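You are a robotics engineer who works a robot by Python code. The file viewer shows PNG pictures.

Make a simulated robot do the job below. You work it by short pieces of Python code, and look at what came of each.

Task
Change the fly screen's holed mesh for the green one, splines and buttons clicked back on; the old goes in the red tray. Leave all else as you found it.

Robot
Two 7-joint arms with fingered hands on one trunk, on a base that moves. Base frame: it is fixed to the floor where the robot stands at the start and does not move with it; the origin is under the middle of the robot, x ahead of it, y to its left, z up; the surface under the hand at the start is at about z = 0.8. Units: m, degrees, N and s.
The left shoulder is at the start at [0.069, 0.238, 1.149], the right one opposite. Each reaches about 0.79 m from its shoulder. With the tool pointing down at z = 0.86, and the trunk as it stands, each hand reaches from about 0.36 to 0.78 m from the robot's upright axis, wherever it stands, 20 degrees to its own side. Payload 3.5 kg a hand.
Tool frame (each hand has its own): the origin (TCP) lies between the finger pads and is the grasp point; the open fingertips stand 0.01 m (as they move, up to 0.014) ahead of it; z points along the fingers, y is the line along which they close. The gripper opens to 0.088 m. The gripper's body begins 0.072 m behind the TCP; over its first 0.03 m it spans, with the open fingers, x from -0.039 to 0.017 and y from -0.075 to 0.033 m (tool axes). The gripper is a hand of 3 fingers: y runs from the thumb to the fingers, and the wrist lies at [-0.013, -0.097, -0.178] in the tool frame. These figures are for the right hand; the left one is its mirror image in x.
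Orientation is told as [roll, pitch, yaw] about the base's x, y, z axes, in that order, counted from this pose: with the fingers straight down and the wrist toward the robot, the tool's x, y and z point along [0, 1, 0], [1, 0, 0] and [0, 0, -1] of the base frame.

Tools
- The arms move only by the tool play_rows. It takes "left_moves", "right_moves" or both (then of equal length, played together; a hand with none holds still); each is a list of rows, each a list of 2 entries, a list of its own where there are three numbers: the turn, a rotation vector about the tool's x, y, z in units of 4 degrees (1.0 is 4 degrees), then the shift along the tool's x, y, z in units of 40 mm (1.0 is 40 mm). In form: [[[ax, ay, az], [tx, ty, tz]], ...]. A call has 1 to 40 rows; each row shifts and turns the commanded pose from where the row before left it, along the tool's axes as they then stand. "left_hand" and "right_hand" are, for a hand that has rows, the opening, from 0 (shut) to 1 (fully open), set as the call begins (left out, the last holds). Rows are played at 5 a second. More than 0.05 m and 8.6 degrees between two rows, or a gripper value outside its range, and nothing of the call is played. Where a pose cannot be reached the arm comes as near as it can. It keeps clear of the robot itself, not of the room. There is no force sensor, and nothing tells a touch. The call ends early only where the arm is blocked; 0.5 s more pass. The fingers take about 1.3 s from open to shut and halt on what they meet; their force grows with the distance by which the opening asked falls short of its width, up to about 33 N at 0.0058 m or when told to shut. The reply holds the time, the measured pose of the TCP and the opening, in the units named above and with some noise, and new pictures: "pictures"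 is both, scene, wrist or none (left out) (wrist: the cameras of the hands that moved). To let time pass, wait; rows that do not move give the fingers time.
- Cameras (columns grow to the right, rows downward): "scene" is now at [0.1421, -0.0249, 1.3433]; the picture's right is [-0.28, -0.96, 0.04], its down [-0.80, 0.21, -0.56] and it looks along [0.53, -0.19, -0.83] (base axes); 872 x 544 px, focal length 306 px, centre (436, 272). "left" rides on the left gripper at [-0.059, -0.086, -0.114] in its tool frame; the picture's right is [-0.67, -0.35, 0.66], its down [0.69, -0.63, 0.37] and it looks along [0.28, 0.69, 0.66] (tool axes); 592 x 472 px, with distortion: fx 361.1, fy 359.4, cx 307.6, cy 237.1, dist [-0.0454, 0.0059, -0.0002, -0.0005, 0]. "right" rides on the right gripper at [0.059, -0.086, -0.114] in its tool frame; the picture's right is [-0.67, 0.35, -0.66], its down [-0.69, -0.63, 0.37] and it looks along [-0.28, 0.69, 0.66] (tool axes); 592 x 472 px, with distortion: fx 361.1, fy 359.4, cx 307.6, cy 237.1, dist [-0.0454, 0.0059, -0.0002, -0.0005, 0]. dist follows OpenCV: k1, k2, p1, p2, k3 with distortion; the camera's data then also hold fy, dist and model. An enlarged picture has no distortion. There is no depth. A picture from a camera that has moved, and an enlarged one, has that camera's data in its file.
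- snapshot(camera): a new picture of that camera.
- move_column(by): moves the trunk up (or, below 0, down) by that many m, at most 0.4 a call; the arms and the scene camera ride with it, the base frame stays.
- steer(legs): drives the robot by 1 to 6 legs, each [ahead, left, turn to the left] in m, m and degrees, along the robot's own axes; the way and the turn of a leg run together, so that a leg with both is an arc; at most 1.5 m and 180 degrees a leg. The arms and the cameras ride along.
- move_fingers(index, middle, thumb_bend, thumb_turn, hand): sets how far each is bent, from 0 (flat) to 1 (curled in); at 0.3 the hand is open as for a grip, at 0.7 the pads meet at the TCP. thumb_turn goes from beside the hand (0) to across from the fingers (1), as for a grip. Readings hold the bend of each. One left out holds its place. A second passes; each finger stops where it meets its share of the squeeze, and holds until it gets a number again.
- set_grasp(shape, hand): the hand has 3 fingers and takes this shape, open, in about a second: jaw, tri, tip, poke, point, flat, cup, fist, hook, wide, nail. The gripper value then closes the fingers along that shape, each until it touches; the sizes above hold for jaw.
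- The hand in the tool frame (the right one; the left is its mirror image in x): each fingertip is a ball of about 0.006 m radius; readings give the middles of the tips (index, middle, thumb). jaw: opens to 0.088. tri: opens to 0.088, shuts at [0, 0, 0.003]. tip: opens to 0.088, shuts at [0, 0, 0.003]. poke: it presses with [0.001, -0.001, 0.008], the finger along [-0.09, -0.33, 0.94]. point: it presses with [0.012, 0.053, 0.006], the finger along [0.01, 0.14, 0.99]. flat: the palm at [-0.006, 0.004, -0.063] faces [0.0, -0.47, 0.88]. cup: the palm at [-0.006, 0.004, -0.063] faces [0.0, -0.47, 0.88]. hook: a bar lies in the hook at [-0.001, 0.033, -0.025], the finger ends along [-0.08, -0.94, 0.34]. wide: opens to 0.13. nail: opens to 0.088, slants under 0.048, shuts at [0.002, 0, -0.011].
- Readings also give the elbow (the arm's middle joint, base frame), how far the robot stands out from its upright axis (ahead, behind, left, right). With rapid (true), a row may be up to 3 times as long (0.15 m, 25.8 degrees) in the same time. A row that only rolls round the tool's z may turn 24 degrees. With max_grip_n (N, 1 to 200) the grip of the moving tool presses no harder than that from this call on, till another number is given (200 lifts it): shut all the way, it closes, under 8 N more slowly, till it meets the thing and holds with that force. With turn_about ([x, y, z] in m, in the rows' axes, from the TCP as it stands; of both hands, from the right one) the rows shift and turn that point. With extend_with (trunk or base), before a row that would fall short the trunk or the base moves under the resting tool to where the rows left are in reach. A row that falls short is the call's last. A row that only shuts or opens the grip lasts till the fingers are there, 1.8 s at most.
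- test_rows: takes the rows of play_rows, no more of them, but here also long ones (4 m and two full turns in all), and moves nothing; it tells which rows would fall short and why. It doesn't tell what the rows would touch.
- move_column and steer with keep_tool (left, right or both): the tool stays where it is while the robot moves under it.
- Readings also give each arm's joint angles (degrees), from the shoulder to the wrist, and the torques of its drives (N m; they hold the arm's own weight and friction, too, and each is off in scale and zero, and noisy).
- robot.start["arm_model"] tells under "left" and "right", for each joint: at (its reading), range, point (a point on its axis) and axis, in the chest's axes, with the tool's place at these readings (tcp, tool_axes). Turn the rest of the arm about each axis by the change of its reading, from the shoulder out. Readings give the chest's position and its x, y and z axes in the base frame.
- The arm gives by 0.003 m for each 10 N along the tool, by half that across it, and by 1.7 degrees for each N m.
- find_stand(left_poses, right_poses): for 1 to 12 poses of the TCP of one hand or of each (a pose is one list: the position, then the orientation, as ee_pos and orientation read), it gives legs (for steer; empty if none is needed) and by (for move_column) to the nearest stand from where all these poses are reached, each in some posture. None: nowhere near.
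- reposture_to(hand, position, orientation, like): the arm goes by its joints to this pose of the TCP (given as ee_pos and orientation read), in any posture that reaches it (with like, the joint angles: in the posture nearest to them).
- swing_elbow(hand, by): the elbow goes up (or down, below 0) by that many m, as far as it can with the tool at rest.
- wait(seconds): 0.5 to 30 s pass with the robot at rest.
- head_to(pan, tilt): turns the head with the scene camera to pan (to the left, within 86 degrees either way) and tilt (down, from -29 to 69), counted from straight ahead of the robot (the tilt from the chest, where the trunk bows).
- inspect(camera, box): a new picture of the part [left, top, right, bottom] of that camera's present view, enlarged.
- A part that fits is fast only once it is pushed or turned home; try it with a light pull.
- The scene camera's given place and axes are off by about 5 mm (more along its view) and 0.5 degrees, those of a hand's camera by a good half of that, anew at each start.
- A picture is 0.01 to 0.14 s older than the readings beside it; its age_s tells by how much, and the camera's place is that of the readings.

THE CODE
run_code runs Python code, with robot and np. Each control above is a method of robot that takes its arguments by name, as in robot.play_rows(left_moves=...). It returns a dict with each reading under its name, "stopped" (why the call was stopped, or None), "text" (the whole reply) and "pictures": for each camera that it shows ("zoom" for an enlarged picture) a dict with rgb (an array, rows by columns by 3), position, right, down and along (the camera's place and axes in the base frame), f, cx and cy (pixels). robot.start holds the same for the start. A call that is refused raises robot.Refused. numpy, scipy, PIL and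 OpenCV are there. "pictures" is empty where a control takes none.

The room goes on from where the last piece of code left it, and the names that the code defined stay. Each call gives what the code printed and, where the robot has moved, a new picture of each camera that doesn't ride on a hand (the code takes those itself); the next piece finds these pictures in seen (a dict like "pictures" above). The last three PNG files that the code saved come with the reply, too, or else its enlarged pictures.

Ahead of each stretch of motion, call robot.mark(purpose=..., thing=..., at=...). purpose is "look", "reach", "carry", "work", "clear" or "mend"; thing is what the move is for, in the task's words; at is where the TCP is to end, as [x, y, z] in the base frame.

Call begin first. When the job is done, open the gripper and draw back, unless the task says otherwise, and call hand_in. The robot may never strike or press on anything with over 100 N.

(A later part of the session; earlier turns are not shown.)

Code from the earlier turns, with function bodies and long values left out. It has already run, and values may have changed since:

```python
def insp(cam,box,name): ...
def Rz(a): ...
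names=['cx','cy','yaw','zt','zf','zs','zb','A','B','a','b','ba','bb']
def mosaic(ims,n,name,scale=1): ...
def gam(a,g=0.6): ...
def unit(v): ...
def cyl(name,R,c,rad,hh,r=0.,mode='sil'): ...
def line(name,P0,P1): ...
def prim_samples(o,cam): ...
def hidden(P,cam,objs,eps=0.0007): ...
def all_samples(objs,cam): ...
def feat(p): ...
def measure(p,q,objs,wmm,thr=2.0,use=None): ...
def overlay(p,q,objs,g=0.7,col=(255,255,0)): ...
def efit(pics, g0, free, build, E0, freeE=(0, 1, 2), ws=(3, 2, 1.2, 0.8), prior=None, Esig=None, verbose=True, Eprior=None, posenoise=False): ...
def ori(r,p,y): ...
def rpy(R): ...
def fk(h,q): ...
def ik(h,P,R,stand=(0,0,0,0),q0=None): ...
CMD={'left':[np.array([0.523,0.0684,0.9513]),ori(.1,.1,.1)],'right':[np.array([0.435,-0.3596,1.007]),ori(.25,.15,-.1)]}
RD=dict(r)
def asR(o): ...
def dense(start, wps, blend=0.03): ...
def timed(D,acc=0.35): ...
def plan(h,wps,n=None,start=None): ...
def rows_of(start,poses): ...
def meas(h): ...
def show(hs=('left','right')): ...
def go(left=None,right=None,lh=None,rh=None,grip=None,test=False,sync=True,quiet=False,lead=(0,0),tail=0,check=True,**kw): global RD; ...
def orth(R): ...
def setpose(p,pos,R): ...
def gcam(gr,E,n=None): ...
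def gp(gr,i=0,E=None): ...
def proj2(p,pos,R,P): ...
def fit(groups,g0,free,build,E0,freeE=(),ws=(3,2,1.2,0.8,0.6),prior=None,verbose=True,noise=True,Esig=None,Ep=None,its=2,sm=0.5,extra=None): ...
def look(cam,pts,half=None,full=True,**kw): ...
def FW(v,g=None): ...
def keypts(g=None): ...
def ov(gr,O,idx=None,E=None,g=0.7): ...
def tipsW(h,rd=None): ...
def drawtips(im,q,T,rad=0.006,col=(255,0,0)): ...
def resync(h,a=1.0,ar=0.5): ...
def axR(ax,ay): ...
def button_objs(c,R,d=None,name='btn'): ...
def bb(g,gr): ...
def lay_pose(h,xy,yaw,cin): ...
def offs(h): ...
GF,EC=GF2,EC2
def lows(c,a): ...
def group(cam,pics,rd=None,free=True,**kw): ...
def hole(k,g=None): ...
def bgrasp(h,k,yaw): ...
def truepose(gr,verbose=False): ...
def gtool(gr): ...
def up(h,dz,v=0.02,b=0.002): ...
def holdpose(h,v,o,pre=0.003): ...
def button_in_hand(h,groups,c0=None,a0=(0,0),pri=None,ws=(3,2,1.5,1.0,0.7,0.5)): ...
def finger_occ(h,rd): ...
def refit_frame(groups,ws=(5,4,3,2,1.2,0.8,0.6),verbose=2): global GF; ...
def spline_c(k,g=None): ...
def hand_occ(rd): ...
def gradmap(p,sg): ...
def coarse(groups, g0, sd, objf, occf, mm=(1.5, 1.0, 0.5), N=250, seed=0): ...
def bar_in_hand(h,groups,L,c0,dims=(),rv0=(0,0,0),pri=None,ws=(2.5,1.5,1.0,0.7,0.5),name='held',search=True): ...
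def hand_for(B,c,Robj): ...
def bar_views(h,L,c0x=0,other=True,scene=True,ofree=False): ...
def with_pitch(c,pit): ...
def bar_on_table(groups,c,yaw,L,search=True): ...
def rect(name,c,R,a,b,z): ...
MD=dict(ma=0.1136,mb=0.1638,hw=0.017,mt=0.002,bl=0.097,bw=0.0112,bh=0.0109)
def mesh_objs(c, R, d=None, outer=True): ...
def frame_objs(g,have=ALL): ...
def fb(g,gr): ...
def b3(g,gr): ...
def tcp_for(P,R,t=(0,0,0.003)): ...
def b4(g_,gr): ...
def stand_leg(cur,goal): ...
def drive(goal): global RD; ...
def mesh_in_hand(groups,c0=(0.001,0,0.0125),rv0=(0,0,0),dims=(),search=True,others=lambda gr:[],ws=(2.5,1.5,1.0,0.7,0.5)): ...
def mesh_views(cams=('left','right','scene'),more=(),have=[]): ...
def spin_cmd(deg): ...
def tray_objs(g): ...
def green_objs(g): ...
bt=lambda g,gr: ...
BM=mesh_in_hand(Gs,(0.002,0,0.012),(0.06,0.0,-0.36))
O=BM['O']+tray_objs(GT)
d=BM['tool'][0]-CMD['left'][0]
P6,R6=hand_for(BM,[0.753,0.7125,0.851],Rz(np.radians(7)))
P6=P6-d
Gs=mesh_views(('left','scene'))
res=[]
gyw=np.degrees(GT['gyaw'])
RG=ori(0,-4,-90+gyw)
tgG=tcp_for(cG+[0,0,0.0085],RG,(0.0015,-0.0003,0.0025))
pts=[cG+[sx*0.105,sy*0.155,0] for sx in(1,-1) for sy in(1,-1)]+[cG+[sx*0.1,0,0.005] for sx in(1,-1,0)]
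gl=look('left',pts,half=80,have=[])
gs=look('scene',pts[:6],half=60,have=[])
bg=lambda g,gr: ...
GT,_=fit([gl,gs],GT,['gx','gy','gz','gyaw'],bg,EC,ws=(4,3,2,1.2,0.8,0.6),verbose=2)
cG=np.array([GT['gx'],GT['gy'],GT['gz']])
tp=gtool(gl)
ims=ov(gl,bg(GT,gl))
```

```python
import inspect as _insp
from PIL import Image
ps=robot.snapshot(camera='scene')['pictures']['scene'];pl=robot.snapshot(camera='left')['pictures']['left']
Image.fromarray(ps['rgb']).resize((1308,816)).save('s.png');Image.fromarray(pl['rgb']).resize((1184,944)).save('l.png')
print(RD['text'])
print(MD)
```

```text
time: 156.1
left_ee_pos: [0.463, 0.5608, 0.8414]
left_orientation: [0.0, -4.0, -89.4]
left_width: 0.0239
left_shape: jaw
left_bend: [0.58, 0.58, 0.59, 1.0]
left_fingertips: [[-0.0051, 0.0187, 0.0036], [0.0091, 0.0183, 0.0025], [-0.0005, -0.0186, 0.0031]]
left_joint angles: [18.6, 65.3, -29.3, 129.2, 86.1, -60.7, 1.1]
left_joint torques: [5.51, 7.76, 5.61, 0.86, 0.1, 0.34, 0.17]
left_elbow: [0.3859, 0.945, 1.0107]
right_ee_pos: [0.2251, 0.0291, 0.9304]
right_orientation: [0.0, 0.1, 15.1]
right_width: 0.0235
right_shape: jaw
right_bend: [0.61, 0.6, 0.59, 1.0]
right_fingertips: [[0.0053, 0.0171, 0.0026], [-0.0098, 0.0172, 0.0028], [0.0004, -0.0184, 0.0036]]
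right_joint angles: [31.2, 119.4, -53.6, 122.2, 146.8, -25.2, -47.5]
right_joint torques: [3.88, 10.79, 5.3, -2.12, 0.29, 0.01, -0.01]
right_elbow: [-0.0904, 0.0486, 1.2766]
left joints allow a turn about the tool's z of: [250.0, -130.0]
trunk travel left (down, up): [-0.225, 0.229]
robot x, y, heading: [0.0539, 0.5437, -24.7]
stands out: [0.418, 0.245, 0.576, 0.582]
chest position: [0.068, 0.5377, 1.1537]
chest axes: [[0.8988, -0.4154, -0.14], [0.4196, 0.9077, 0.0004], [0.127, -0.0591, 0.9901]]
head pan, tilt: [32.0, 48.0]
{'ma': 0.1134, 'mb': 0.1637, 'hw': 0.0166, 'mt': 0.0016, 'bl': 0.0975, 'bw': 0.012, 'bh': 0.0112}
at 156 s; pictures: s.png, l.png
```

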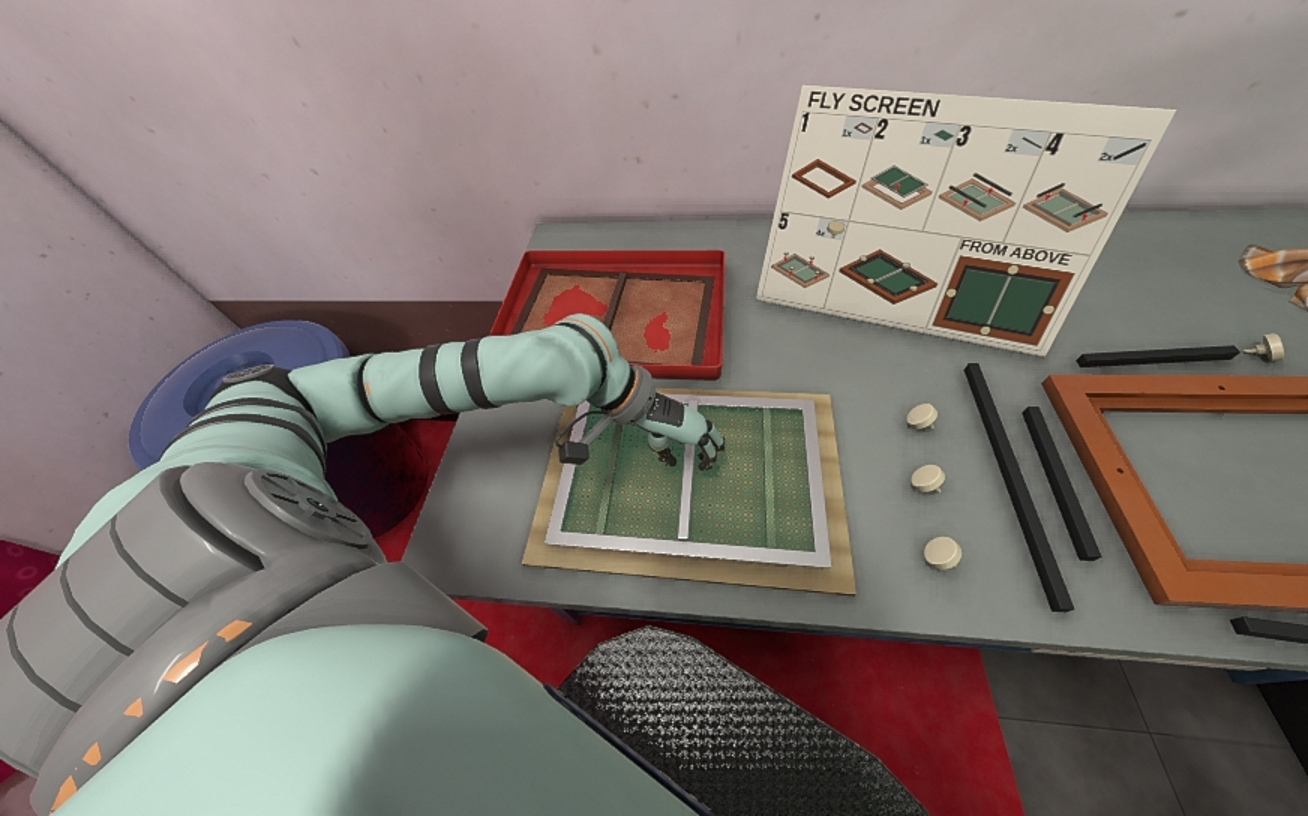

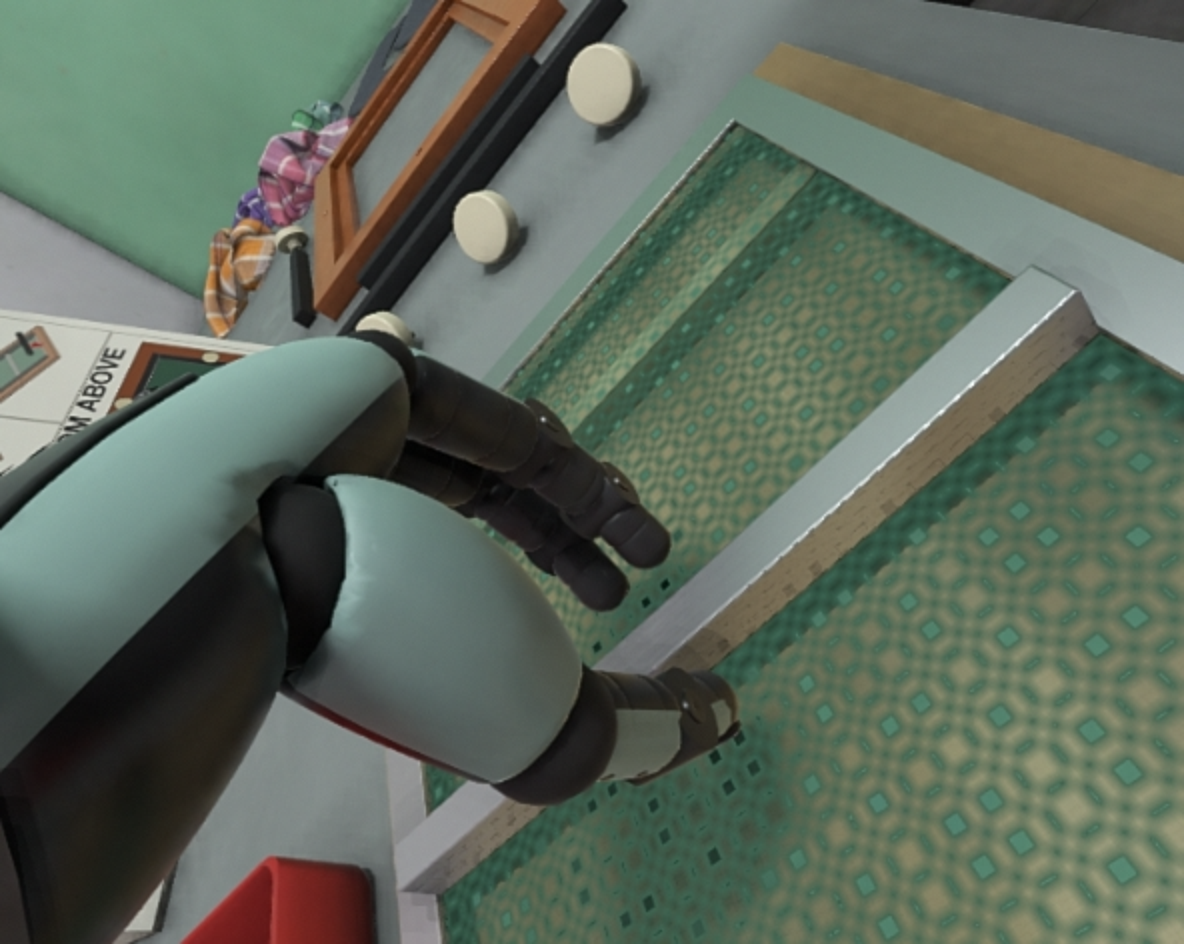

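```python
P0=CMD['left'][0]+[0.001,0,-0.0069];R0=CMD['left'][1]
robot.mark(purpose='reach',thing='green mesh',at=[float(v) for v in P0])
go(left=[(P0,R0,0.03)])
go(left=[],lh=0.057,tail=4)
robot.mark(purpose='carry',thing='green mesh',at=[0.508,-0.117,0.823])
go(left=[up('left',0.022,0.03)])
G1=mesh_views(('left','scene'))
BM=mesh_in_hand(G1,(0.001,0,0.0108),(0.07,0,0))
print(BM['c'])
mosaic([ov(G1[0],BM['O'],i) for i in range(min(6,len(G1[0]['pics'])))],3,'m.png')
```

```text
t 156.7 rows 2
left pos [0.4653 0.5606 0.8334] rpy [0.0, -3.9, -89.4] err mm [ 0.7 -0.6  0.3] deg [ -3.   -3.1 -89.4] w 0.0235 
   q [18.4, 64.6, -29.8, 128.2, 85.6, -60.3, 0.1] elb [0.3864, 0.9424, 1.0087] 
   tq [4.94, 7.83, 3.77, -0.05, -0.13, -0.03, 0.09] tips [[-0.0051, 0.0187, 0.0036], [0.0091, 0.0183, 0.0025], [-0.0005, -0.0186, 0.0031]]
t 158.6 rows 4
left pos [0.4646 0.5608 0.8334] rpy [0.1, -4.0, -89.3] err mm [ 0.  -0.4  0.3] deg [ -3.   -3.2 -89.3] w 0.0085 
   q [18.2, 64.5, -29.8, 128.1, 85.4, -60.2, -0.1] elb [0.3848, 0.946, 1.0054] 
   tq [6.49, 8.05, 5.16, 0.85, 0.27, 0.2, 0.23] tips [[-0.0043, 0.009, 0.0029], [0.0086, 0.0097, 0.0028], [0.0, -0.0095, 0.0029]]
t 160.1 rows 5
left pos [0.4646 0.5638 0.8546] rpy [0.2, -4.0, -89.3] err mm [ 0.   2.6 -0.5] deg [ -3.   -3.3 -89.3] w 0.0075 
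   q [19.8, 67.2, -28.5, 130.6, 88.0, -61.2, 2.7] elb [0.393, 0.9435, 1.024] 
   tq [6.03, 7.91, 6.1, 0.88, 0.19, 0.5, 0.14] tips [[-0.0083, 0.0081, 0.0031], [0.009, 0.0089, 0.0029], [0.0, -0.0095, 0.0029]]
n [230, 496] med|e| [0.23, 0.57]
x=0.0008(0.0006) y=-0.0015(0.0006) z=0.0106(0.0005) ax=0.0779(0.0018) ay=0.0066(0.0022) az=0.0363(0.0018)
centre [0.4352 0.5662 0.8452] rpy [ -0.12  -2.97 -54.91] in hand deg [4.46 0.38 2.08] true-cmd [-30.7   5.7   0.7]
[ 0.0008 -0.0015  0.0106]
Traceback (most recent call last):
  File "code74", line 10, in <module>
    mosaic([ov(G1[0],BM['O'],i) for i in range(min(6,len(G1[0]['pics'])))],3,'m.png')
            ~~^^^^^^^^^^^^^^^^^
  File "code16", line 81, in ov
    def ov(gr,O,idx=None,E=None,g=0.7): return [overlay(p,gp(gr,i,E),O,g) for i,p in enumerate(gr['pics']) if idx is None or i in idx]
                                                                                                                             ^^^^^^^^
TypeError: argument of type 'int' is not iterable
at 160 s; pictures: scene, 636_zoom.png, 637_zoom.png, 638_zoom.png
```

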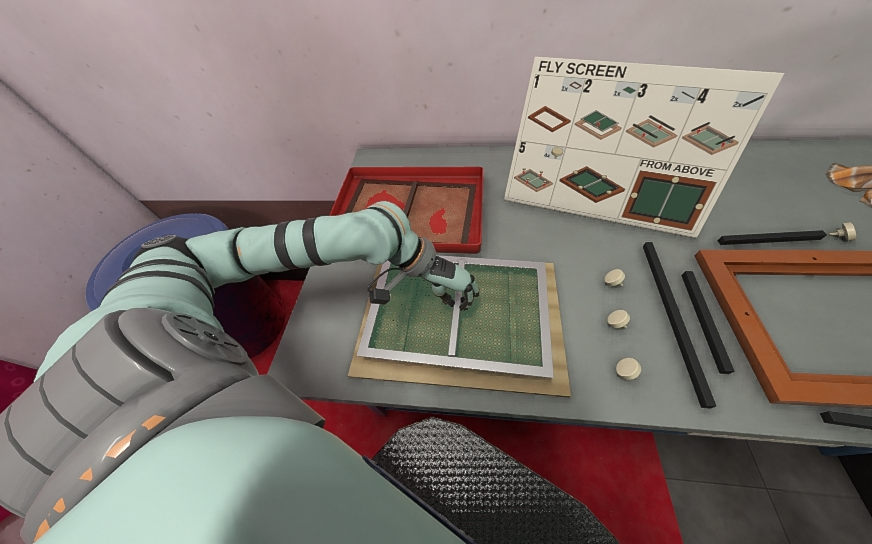

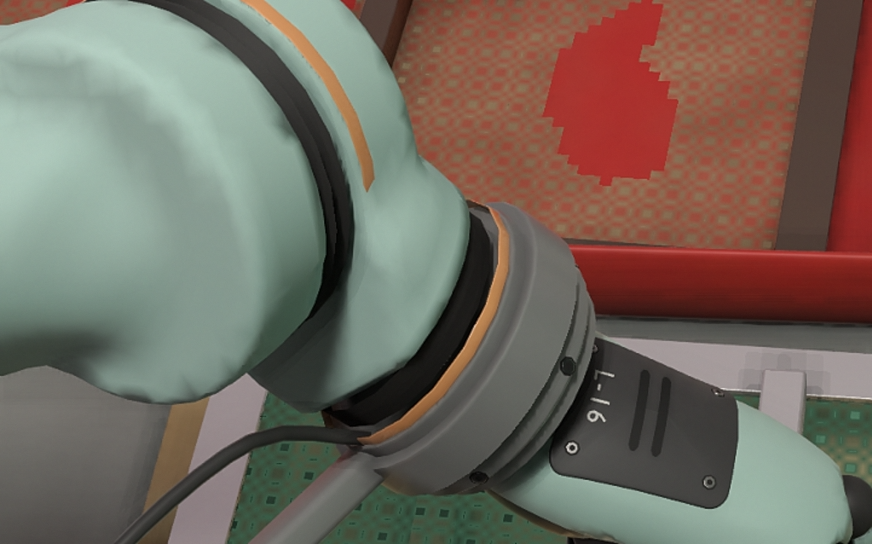

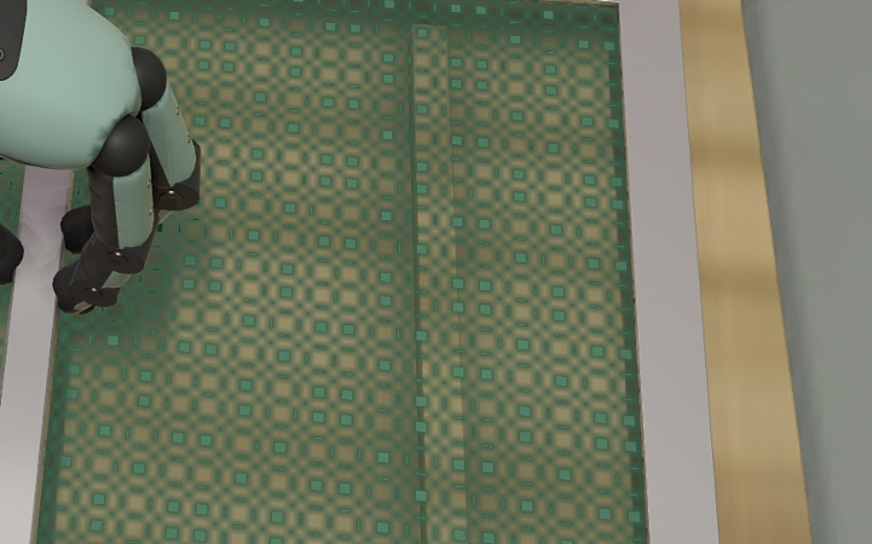

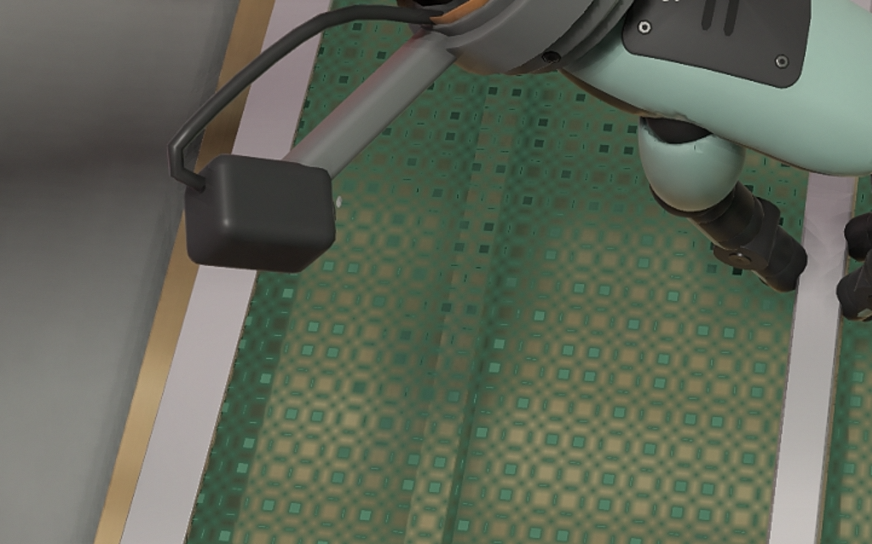

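```python
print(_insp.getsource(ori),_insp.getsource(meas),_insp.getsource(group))
R0=np.array([[0,1,0],[1,0,0],[0,0,-1.]])
import types
users={}
for k,v in list(globals().items()):
    if isinstance(v,types.FunctionType) and v.__globals__ is globals():
        def names(co):
            s=set(co.co_names)
            for c in co.co_consts:
                if isinstance(c,types.CodeType): s|=names(c)
            return s
        for n in names(v.__code__):
            if n in globals() and not isinstance(globals()[n],(types.FunctionType,types.ModuleType)): users.setdefault(n,[]).append(k)
print({k:v[:3] for k,v in users.items()})
show()
```

```text
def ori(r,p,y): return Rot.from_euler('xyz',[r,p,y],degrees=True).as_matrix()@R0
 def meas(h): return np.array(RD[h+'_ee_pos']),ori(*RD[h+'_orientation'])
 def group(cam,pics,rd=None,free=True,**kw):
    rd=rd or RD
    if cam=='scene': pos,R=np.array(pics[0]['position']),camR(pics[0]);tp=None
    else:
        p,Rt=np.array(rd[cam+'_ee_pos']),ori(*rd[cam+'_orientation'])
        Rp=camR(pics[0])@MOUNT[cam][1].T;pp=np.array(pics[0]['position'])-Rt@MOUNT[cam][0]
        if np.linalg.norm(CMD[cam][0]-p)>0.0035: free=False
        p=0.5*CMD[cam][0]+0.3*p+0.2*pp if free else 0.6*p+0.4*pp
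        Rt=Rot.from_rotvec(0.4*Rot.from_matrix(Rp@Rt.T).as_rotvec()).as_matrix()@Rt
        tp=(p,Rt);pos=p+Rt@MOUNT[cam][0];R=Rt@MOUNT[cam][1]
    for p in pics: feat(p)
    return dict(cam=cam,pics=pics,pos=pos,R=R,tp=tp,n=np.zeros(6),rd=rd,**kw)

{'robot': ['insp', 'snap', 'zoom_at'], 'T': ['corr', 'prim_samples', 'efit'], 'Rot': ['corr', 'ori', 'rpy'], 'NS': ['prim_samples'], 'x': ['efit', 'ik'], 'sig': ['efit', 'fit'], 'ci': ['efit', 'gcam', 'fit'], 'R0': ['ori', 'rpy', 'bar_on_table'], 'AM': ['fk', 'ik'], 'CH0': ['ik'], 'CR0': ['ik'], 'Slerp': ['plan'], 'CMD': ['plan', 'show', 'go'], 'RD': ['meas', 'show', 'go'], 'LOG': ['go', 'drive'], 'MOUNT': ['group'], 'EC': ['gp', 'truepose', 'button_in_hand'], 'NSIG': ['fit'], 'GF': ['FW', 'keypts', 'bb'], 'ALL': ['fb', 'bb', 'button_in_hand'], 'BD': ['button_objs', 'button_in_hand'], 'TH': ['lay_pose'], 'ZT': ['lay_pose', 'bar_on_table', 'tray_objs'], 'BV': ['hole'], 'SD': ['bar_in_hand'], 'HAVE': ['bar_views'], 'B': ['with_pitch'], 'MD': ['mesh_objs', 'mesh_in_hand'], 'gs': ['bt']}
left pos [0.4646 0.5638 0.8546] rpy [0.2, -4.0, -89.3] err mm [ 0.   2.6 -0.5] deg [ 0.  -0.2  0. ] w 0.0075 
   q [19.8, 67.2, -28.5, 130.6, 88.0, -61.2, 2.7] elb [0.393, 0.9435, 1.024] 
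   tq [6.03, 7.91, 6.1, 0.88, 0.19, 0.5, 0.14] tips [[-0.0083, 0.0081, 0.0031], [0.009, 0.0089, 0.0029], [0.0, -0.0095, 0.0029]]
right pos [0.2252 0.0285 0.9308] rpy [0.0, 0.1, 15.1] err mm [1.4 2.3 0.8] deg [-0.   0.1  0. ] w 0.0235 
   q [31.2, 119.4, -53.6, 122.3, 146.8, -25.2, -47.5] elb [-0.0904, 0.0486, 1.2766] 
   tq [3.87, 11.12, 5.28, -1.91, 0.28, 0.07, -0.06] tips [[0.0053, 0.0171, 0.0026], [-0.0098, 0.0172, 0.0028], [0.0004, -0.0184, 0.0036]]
at 160 s; pictures: none, as the robot has not moved
```

```python
G1=mesh_views(('left','scene'))
BM=mesh_in_hand(G1,(0.001,-0.001,0.0106),(0.075,0,0.03))
print(BM['c'])
mosaic(ov(G1[0],BM['O'])[:6],3,'m.png')
mosaic(ov(G1[1],BM['O'])[1:7],3,'m2.png')
```

```text
n [268, 632] med|e| [0.23, 0.36]
x=0.0004(0.0005) y=-0.0018(0.0006) z=0.0103(0.0005) ax=0.0789(0.0017) ay=0.0064(0.0017) az=0.0318(0.0015)
centre [0.465  0.5629 0.8443] rpy [ 0.54 -0.57 -1.05] in hand deg [4.52 0.37 1.82] true-cmd [-0.1  0.6 -0.5]
[ 0.0004 -0.0018  0.0103]
at 160 s; pictures: m.png
```

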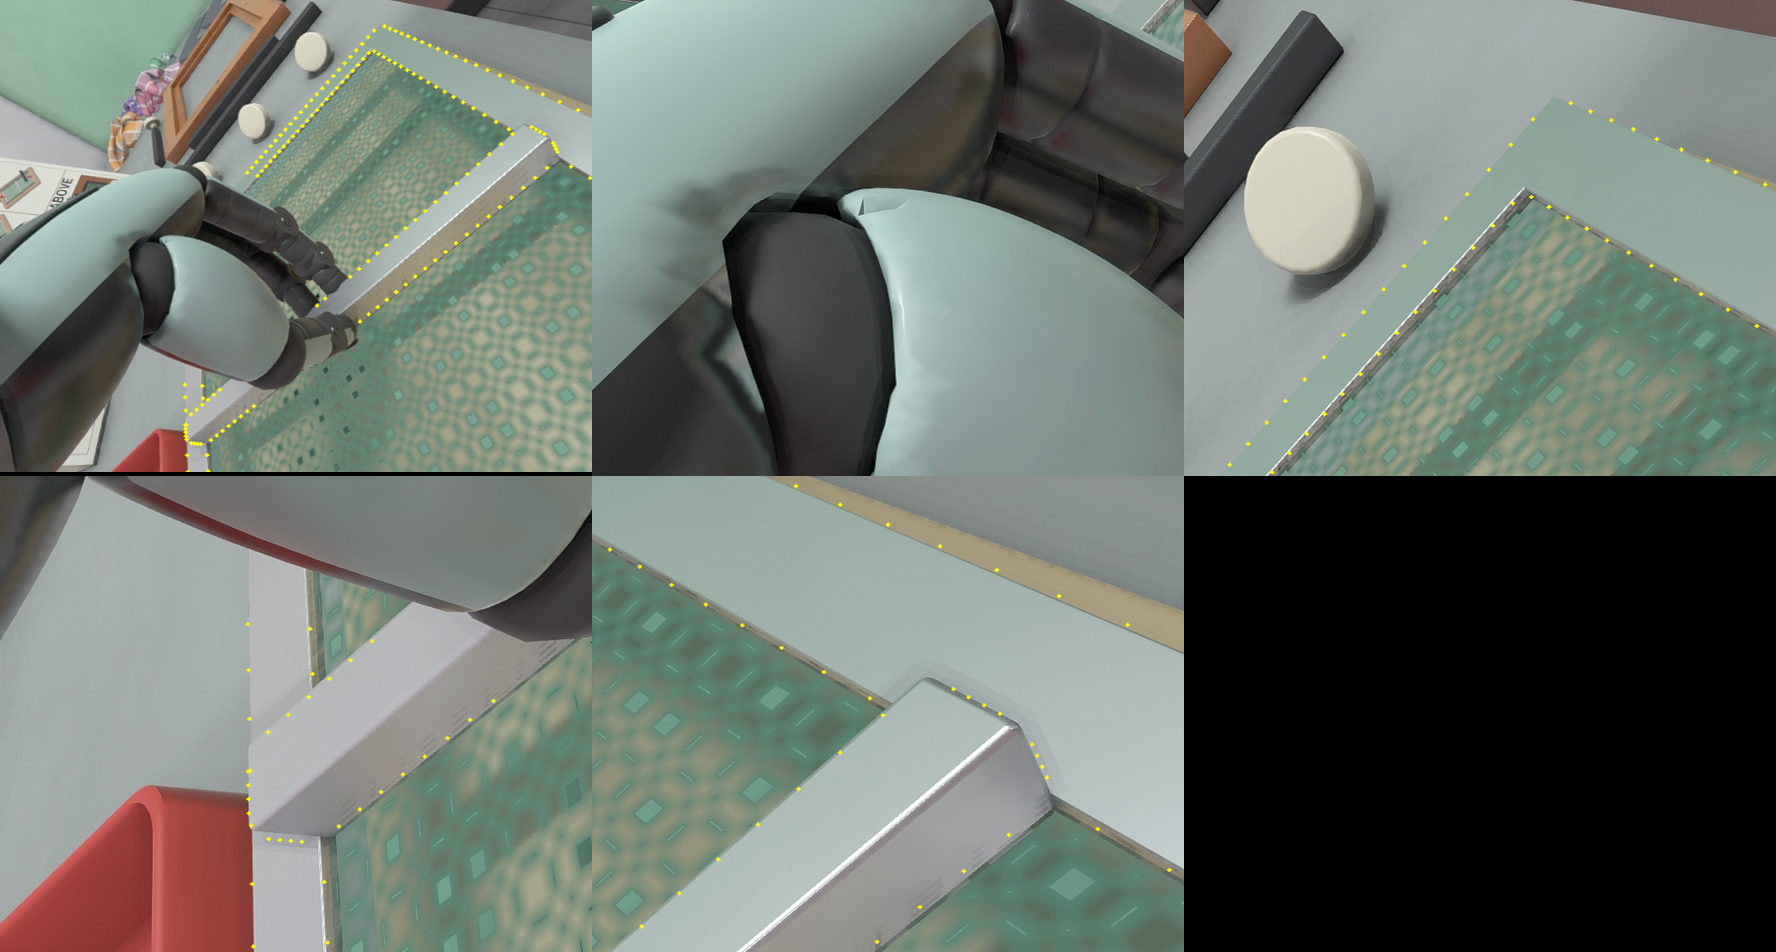

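```python
cur=np.array([0.0539,0.5437,-24.7]);Rd_=Rz(np.radians(cur[2]))
Pf,Rf=hand_for(BM,[GF['cx'],GF['cy'],0.875],Rz(GF['yaw']))
print(Pf,rpy(Rf))
Pn=Rd_@(Pf+[-0.008,0.02,0])+[cur[0],cur[1],0];Rn=Rd_@Rf
print(Pn,rpy(Rn))
go(left=[up('left',0.03,0.08,0.025),(Pn,Rn,0.16)],test=True)
print(ik('left',Pf,Rf,(0,0,0),RD['left_joint angles']))
```

```text
[ 0.5076 -0.1177  0.8854] [ -0.4389  -4.5145 -85.5002]
[0.467  0.2461 0.8854] [  -0.4389   -4.5145 -110.2002]
TEST 14 every row is in reach
left fingertips at the last pose, as now bent (base frame): [[0.457, 0.242, 0.884], [0.472, 0.235, 0.884], [0.47, 0.256, 0.884]]
Traceback (most recent call last):
  File "code77", line 7, in <module>
    print(ik('left',Pf,Rf,(0,0,0),RD['left_joint angles']))
          ~~^^^^^^^^^^^^^^^^^^^^^^^^^^^^^^^^^^^^^^^^^^^^^^
  File "code13", line 14, in ik
    Rb=Rz(np.radians(stand[2]));c=Rb@CH0+[stand[0],stand[1],stand[3]];Rc=Rb@CR0
                                                            ~~~~~^^^
IndexError: tuple index out of range
at 160 s; pictures: scene
```

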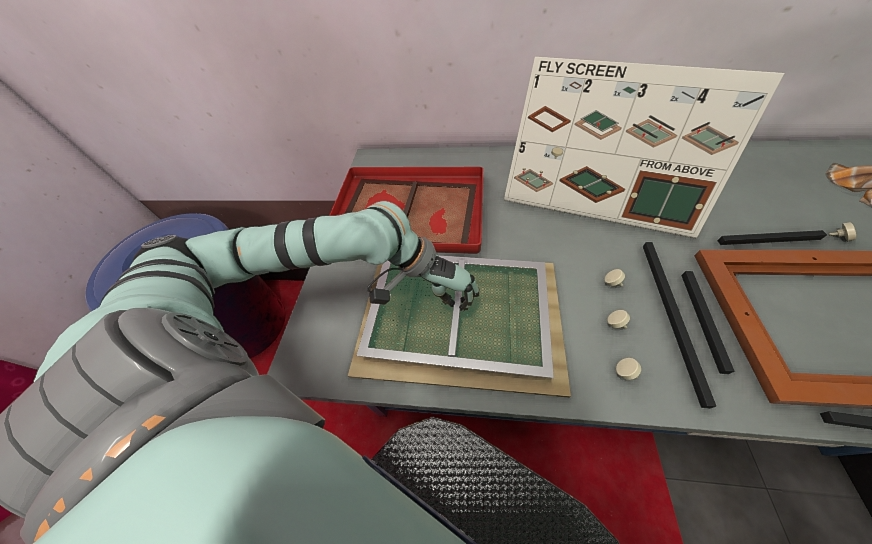

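```python
go(left=[up('left',0.03,0.08,0.025),(Pn,Rn,0.16)])
G1=mesh_views(('left',))
BM1=mesh_in_hand(G1,BM['c'],BM['rv'])
print(BM1['c'])
mosaic(ov(G1[0],BM1['O'])[:6],3,'m.png')
```

```text
t 163.9 rows 14
left pos [0.4664 0.2475 0.8864] rpy [-0.4, -4.9, -110.0] err mm [-0.6  1.4  1. ] deg [-0.4  0.1  0.2] w 0.007 
   q [66.4, 17.6, -48.4, 78.0, 95.0, -75.5, -6.3] elb [0.4658, 0.6286, 1.0134] 
   tq [14.19, 2.11, 6.41, 1.48, 0.26, 0.44, 0.23] tips [[-0.0051, 0.0089, 0.0025], [0.0101, 0.0087, 0.003], [-0.0004, -0.0111, 0.0024]]
n [280] med|e| [0.13]
x=0.0014(0.0007) y=-0.0015(0.0007) z=0.0117(0.0007) ax=0.0595(0.0021) ay=-0.0003(0.0025) az=-0.0008(0.0022)
centre [0.4684 0.2463 0.8741] rpy [ -1.52   0.49 -19.92] in hand deg [ 3.41 -0.02 -0.05] true-cmd [0.1 0.1 0.5]
[ 0.0014 -0.0015  0.0117]
at 164 s; pictures: scene, m.png
```

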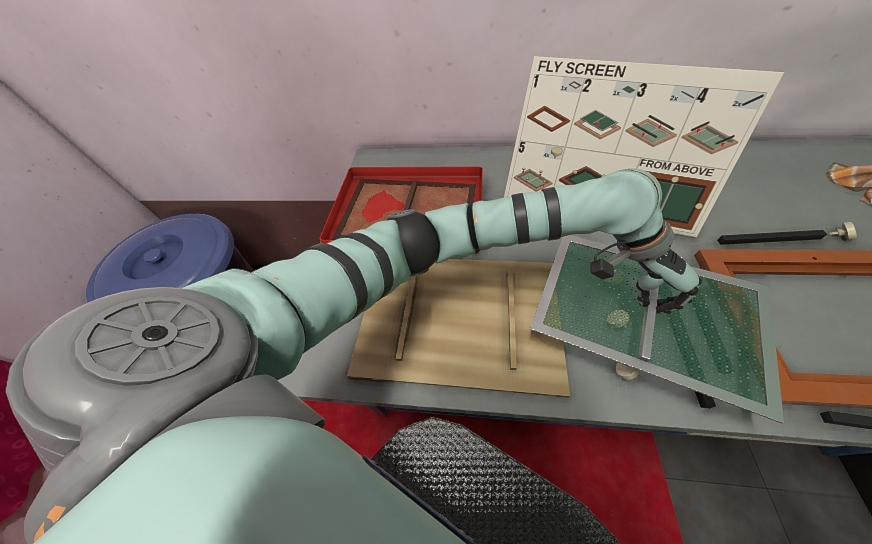

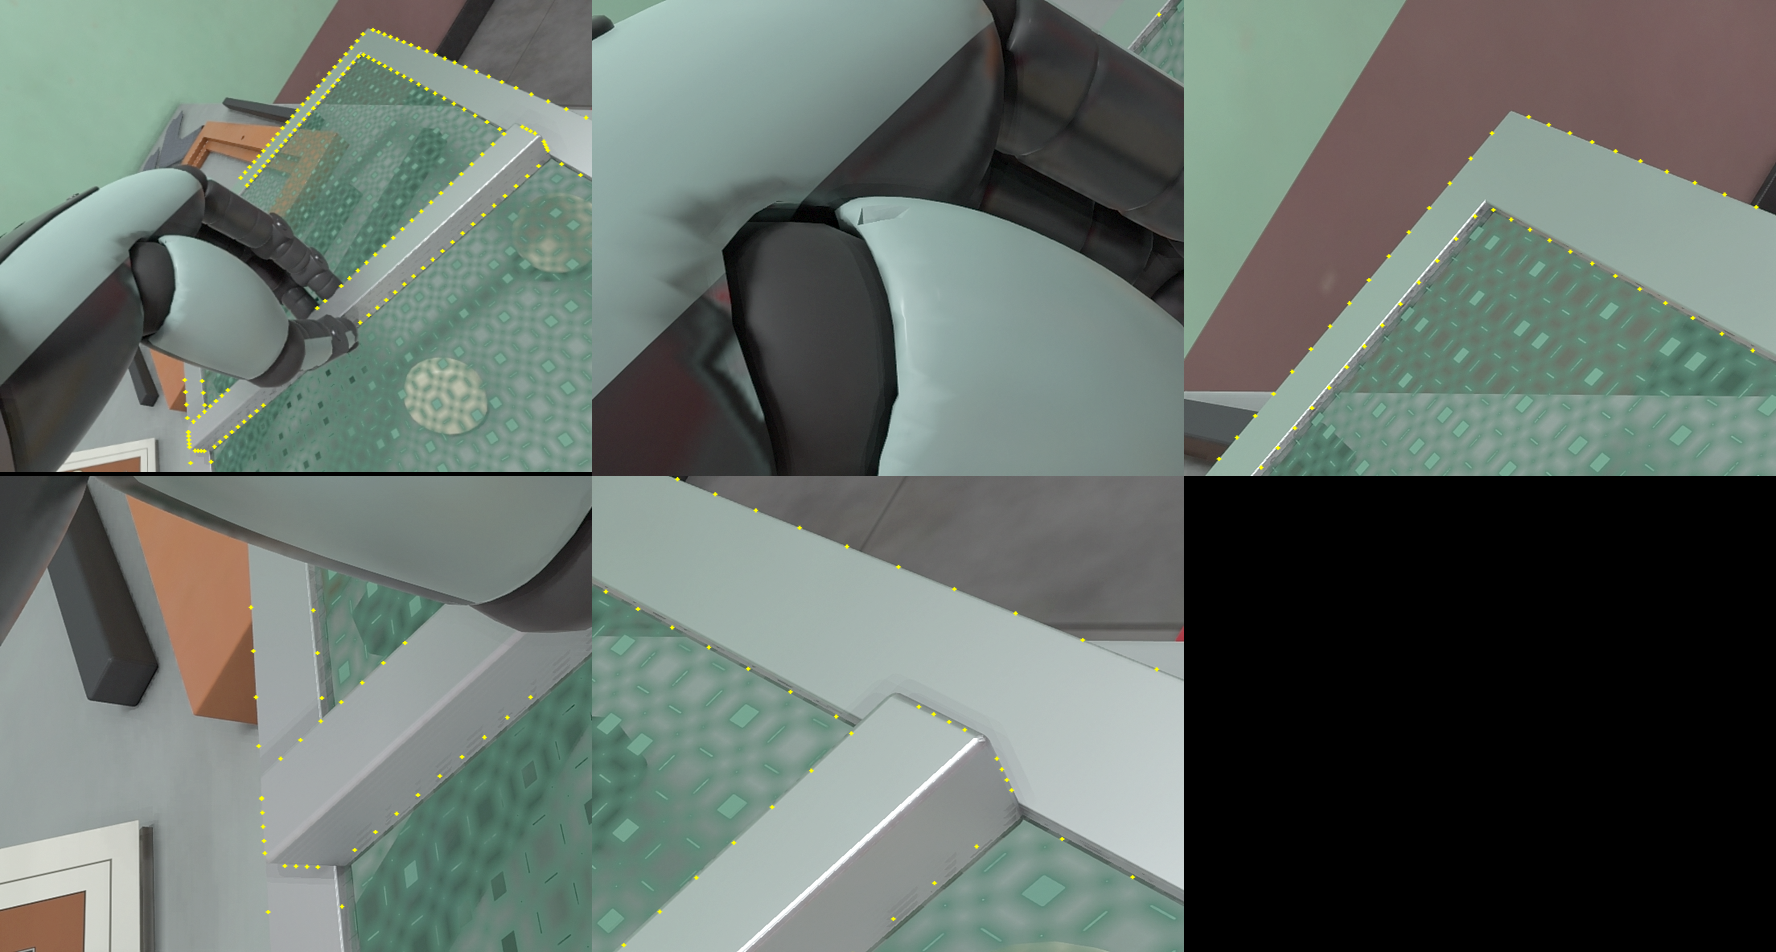

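```python
drive((0,0,0))
G1=mesh_views(('left',))
BM1=mesh_in_hand(G1,BM1['c'],BM1['rv'])
print(BM1['c'])
mosaic(ov(G1[0],BM1['O'])[:6],3,'m.png')
```

```text
leg [0.0641, -0.5469, 24.7] -> [-0.0006  0.0027 -0.3   ] None
left pos [ 0.5006 -0.096   0.8867] rpy [-0.5, -4.9, -85.1] err mm [2.1 1.6 1.3] deg [-0.4  0.   0.7] w 0.0066 
   q [66.4, 17.6, -48.3, 77.9, 95.1, -75.5, -6.3] elb [0.3427, 0.2545, 1.0112] 
   tq [13.99, 2.11, 6.37, 1.39, 0.31, 0.41, 0.17] tips [[-0.005, 0.0076, 0.0032], [0.0094, 0.0095, 0.0035], [-0.0004, -0.0111, 0.0024]]
right pos [ 0.3703 -0.3962  0.9316] rpy [0.0, 0.0, 39.9] err mm [2.4 2.2 1.6] deg [0.  0.  0.4] w 0.0235 
   q [31.3, 119.7, -53.6, 122.6, 146.9, -25.0, -47.6] elb [0.0769, -0.5065, 1.2773] 
   tq [3.53, 11.12, 5.38, -1.68, 0.22, 0.08, 0.0] tips [[0.0053, 0.0171, 0.0026], [-0.0098, 0.0172, 0.0028], [0.0004, -0.0184, 0.0036]]
[0.0176, 0.0014, 1.1524] 167.7
n [281] med|e| [0.15]
x=0.0009(0.0007) y=-0.0017(0.0007) z=0.0117(0.0007) ax=0.0640(0.0021) ay=-0.0372(0.0025) az=0.0076(0.0022)
centre [ 0.5002 -0.0961  0.8745] rpy [-1.24  2.65  4.3 ] in hand deg [ 3.67 -2.13  0.44] true-cmd [1.  0.8 0.9]
[ 0.0009 -0.0017  0.0117]
at 168 s; pictures: scene, m.png
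```

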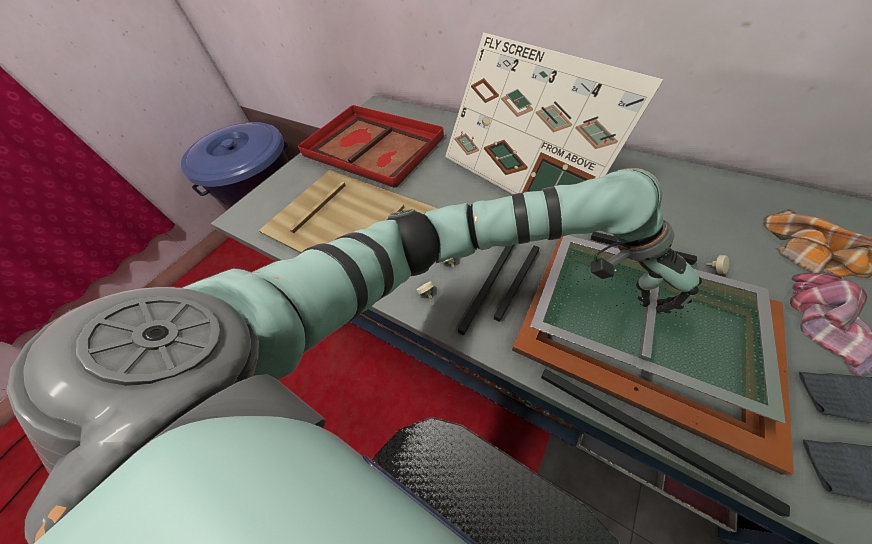

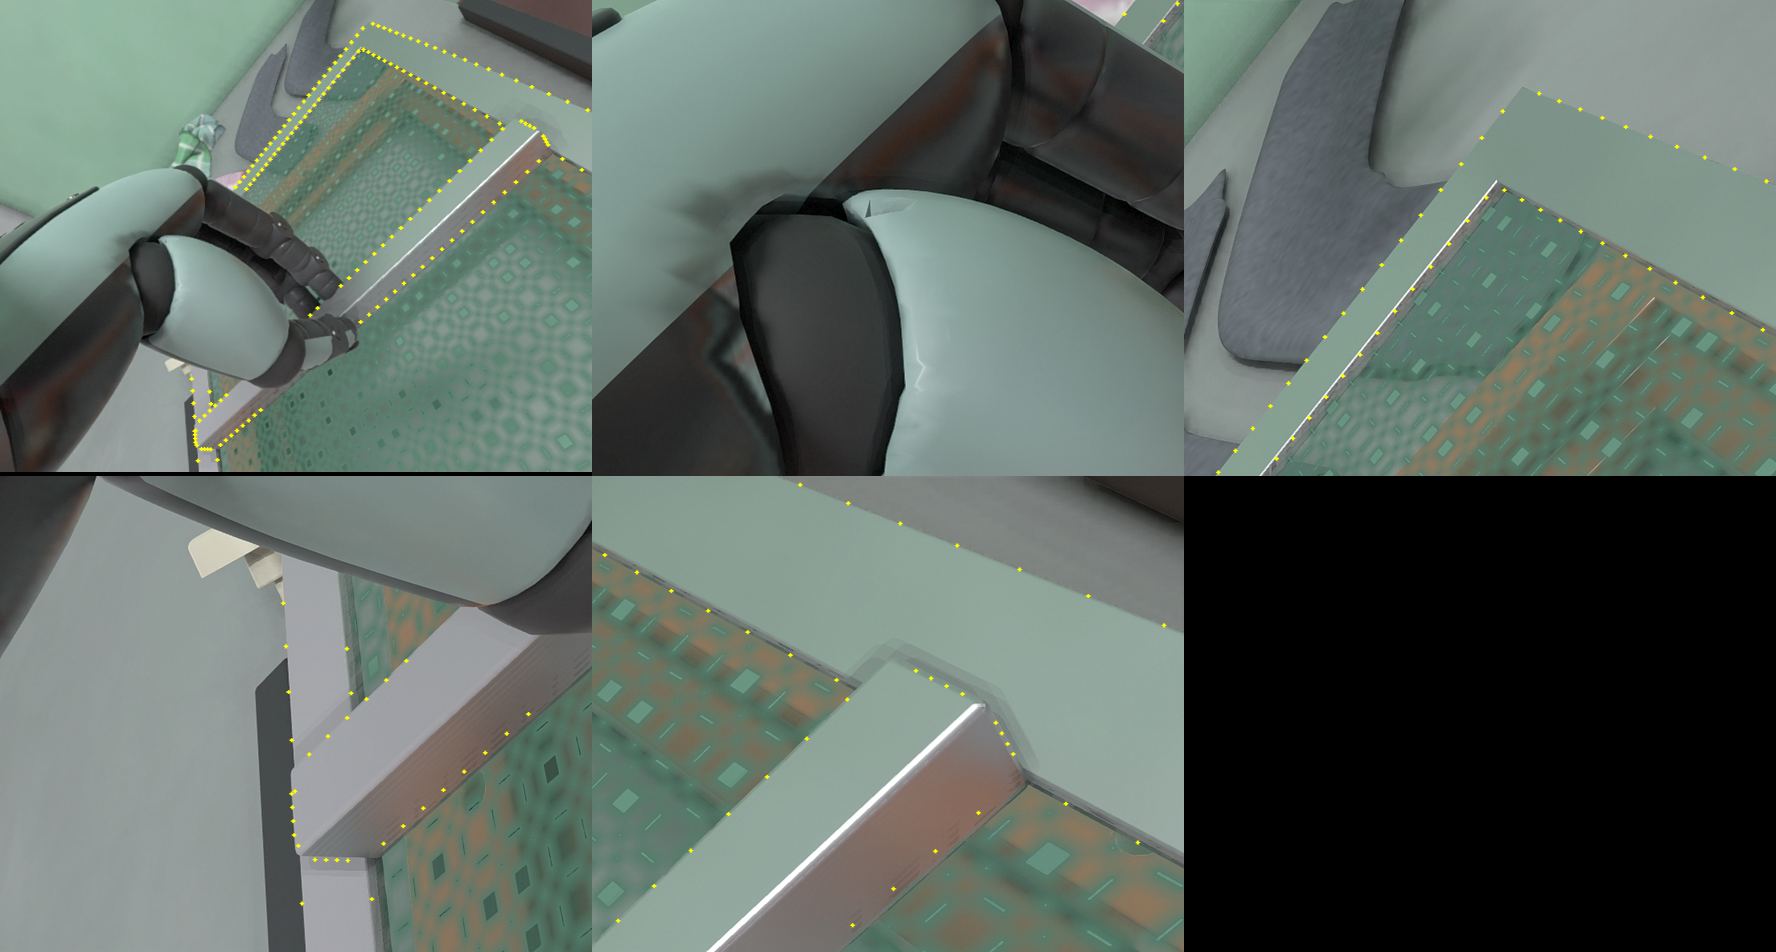

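```python
spin_cmd(0.35)
show()
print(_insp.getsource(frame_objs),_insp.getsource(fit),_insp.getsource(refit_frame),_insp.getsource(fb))
fc=[FW([sx*0.135,sy*0.185,0]) for sx in(1,-1) for sy in(1,-1)]
G1=mesh_views(('left','right','scene'),more=fc)
BM1=mesh_in_hand(G1,BM1['c'],BM1['rv'],others=lambda gr:frame_objs(GF,[]),search=False)
print(BM1['c'],[np.round(g['n']*1000,1) for g in G1])
mosaic(ov(G1[1],BM1['O'])[:9],3,'m.png');mosaic(ov(G1[2],BM1['O'])[1:10],3,'m2.png')
```

```text
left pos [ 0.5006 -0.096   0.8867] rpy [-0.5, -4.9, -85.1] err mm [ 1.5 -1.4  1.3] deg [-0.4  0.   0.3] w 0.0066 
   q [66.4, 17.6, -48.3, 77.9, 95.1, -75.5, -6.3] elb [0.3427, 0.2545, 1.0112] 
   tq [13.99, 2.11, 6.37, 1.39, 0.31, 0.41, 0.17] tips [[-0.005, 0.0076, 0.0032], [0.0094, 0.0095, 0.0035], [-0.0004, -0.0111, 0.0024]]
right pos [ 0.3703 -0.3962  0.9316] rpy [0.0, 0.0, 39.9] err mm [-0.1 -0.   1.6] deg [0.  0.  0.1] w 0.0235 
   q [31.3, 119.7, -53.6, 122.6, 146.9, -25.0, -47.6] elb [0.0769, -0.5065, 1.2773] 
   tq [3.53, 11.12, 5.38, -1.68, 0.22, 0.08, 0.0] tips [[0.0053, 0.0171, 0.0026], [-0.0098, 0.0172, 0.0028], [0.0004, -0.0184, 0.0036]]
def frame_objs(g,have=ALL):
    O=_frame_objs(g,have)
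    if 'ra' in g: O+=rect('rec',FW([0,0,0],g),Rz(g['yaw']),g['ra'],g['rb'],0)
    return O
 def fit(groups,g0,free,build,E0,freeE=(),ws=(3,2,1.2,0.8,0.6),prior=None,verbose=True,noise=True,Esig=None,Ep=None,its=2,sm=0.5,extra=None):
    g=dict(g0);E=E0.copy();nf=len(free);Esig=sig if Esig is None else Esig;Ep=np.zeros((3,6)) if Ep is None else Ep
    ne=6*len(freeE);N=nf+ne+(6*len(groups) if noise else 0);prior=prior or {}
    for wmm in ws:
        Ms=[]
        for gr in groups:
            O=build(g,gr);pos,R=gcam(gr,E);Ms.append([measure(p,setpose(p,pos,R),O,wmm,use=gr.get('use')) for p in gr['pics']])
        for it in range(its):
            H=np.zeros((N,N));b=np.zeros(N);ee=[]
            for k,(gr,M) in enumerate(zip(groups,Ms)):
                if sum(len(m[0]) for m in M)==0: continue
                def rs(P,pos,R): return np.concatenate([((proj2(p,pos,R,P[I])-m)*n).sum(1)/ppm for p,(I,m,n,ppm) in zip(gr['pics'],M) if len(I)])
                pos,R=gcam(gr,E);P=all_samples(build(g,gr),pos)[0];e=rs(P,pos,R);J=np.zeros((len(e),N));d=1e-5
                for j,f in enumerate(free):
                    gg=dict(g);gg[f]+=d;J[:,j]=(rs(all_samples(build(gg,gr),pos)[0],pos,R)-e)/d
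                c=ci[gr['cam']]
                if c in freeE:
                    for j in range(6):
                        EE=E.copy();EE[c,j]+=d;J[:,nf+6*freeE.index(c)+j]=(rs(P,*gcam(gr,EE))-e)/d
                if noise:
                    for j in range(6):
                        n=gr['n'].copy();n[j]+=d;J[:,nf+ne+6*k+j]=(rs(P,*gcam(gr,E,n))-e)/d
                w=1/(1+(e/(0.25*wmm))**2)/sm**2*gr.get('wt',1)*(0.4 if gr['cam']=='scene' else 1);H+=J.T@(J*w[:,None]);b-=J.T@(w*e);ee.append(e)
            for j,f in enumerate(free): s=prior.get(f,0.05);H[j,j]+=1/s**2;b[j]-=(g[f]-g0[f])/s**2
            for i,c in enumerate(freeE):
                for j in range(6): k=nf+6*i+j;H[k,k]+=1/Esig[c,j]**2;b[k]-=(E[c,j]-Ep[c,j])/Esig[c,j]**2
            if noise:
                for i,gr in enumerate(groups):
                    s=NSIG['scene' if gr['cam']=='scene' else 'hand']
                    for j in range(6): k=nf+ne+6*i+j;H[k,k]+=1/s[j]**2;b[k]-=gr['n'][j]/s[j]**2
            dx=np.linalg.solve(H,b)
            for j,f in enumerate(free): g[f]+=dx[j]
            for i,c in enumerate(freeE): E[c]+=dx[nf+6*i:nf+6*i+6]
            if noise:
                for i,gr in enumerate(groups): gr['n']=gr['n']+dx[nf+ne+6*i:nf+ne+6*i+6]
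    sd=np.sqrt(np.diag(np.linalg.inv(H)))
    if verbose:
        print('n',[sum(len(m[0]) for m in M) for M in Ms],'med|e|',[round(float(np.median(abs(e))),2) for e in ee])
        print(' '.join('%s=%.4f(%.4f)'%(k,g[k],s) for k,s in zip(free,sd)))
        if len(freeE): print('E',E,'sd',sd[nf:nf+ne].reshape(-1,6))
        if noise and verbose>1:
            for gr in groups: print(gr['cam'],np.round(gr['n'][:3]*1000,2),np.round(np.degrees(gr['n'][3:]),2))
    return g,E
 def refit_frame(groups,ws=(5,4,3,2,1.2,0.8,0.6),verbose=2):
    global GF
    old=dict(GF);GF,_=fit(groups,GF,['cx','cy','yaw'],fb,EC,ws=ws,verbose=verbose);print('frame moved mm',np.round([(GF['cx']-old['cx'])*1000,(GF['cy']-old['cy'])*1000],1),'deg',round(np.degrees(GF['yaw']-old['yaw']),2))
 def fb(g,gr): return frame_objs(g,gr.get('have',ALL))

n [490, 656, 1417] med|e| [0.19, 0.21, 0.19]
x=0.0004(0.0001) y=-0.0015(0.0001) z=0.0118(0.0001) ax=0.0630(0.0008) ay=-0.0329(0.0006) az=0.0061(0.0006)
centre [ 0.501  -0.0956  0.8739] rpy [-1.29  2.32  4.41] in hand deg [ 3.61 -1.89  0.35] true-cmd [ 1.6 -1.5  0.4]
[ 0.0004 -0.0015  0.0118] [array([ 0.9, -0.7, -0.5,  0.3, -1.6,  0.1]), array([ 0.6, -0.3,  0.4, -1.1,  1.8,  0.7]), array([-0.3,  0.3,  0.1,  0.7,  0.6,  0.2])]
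at 168 s; pictures: m.png
```

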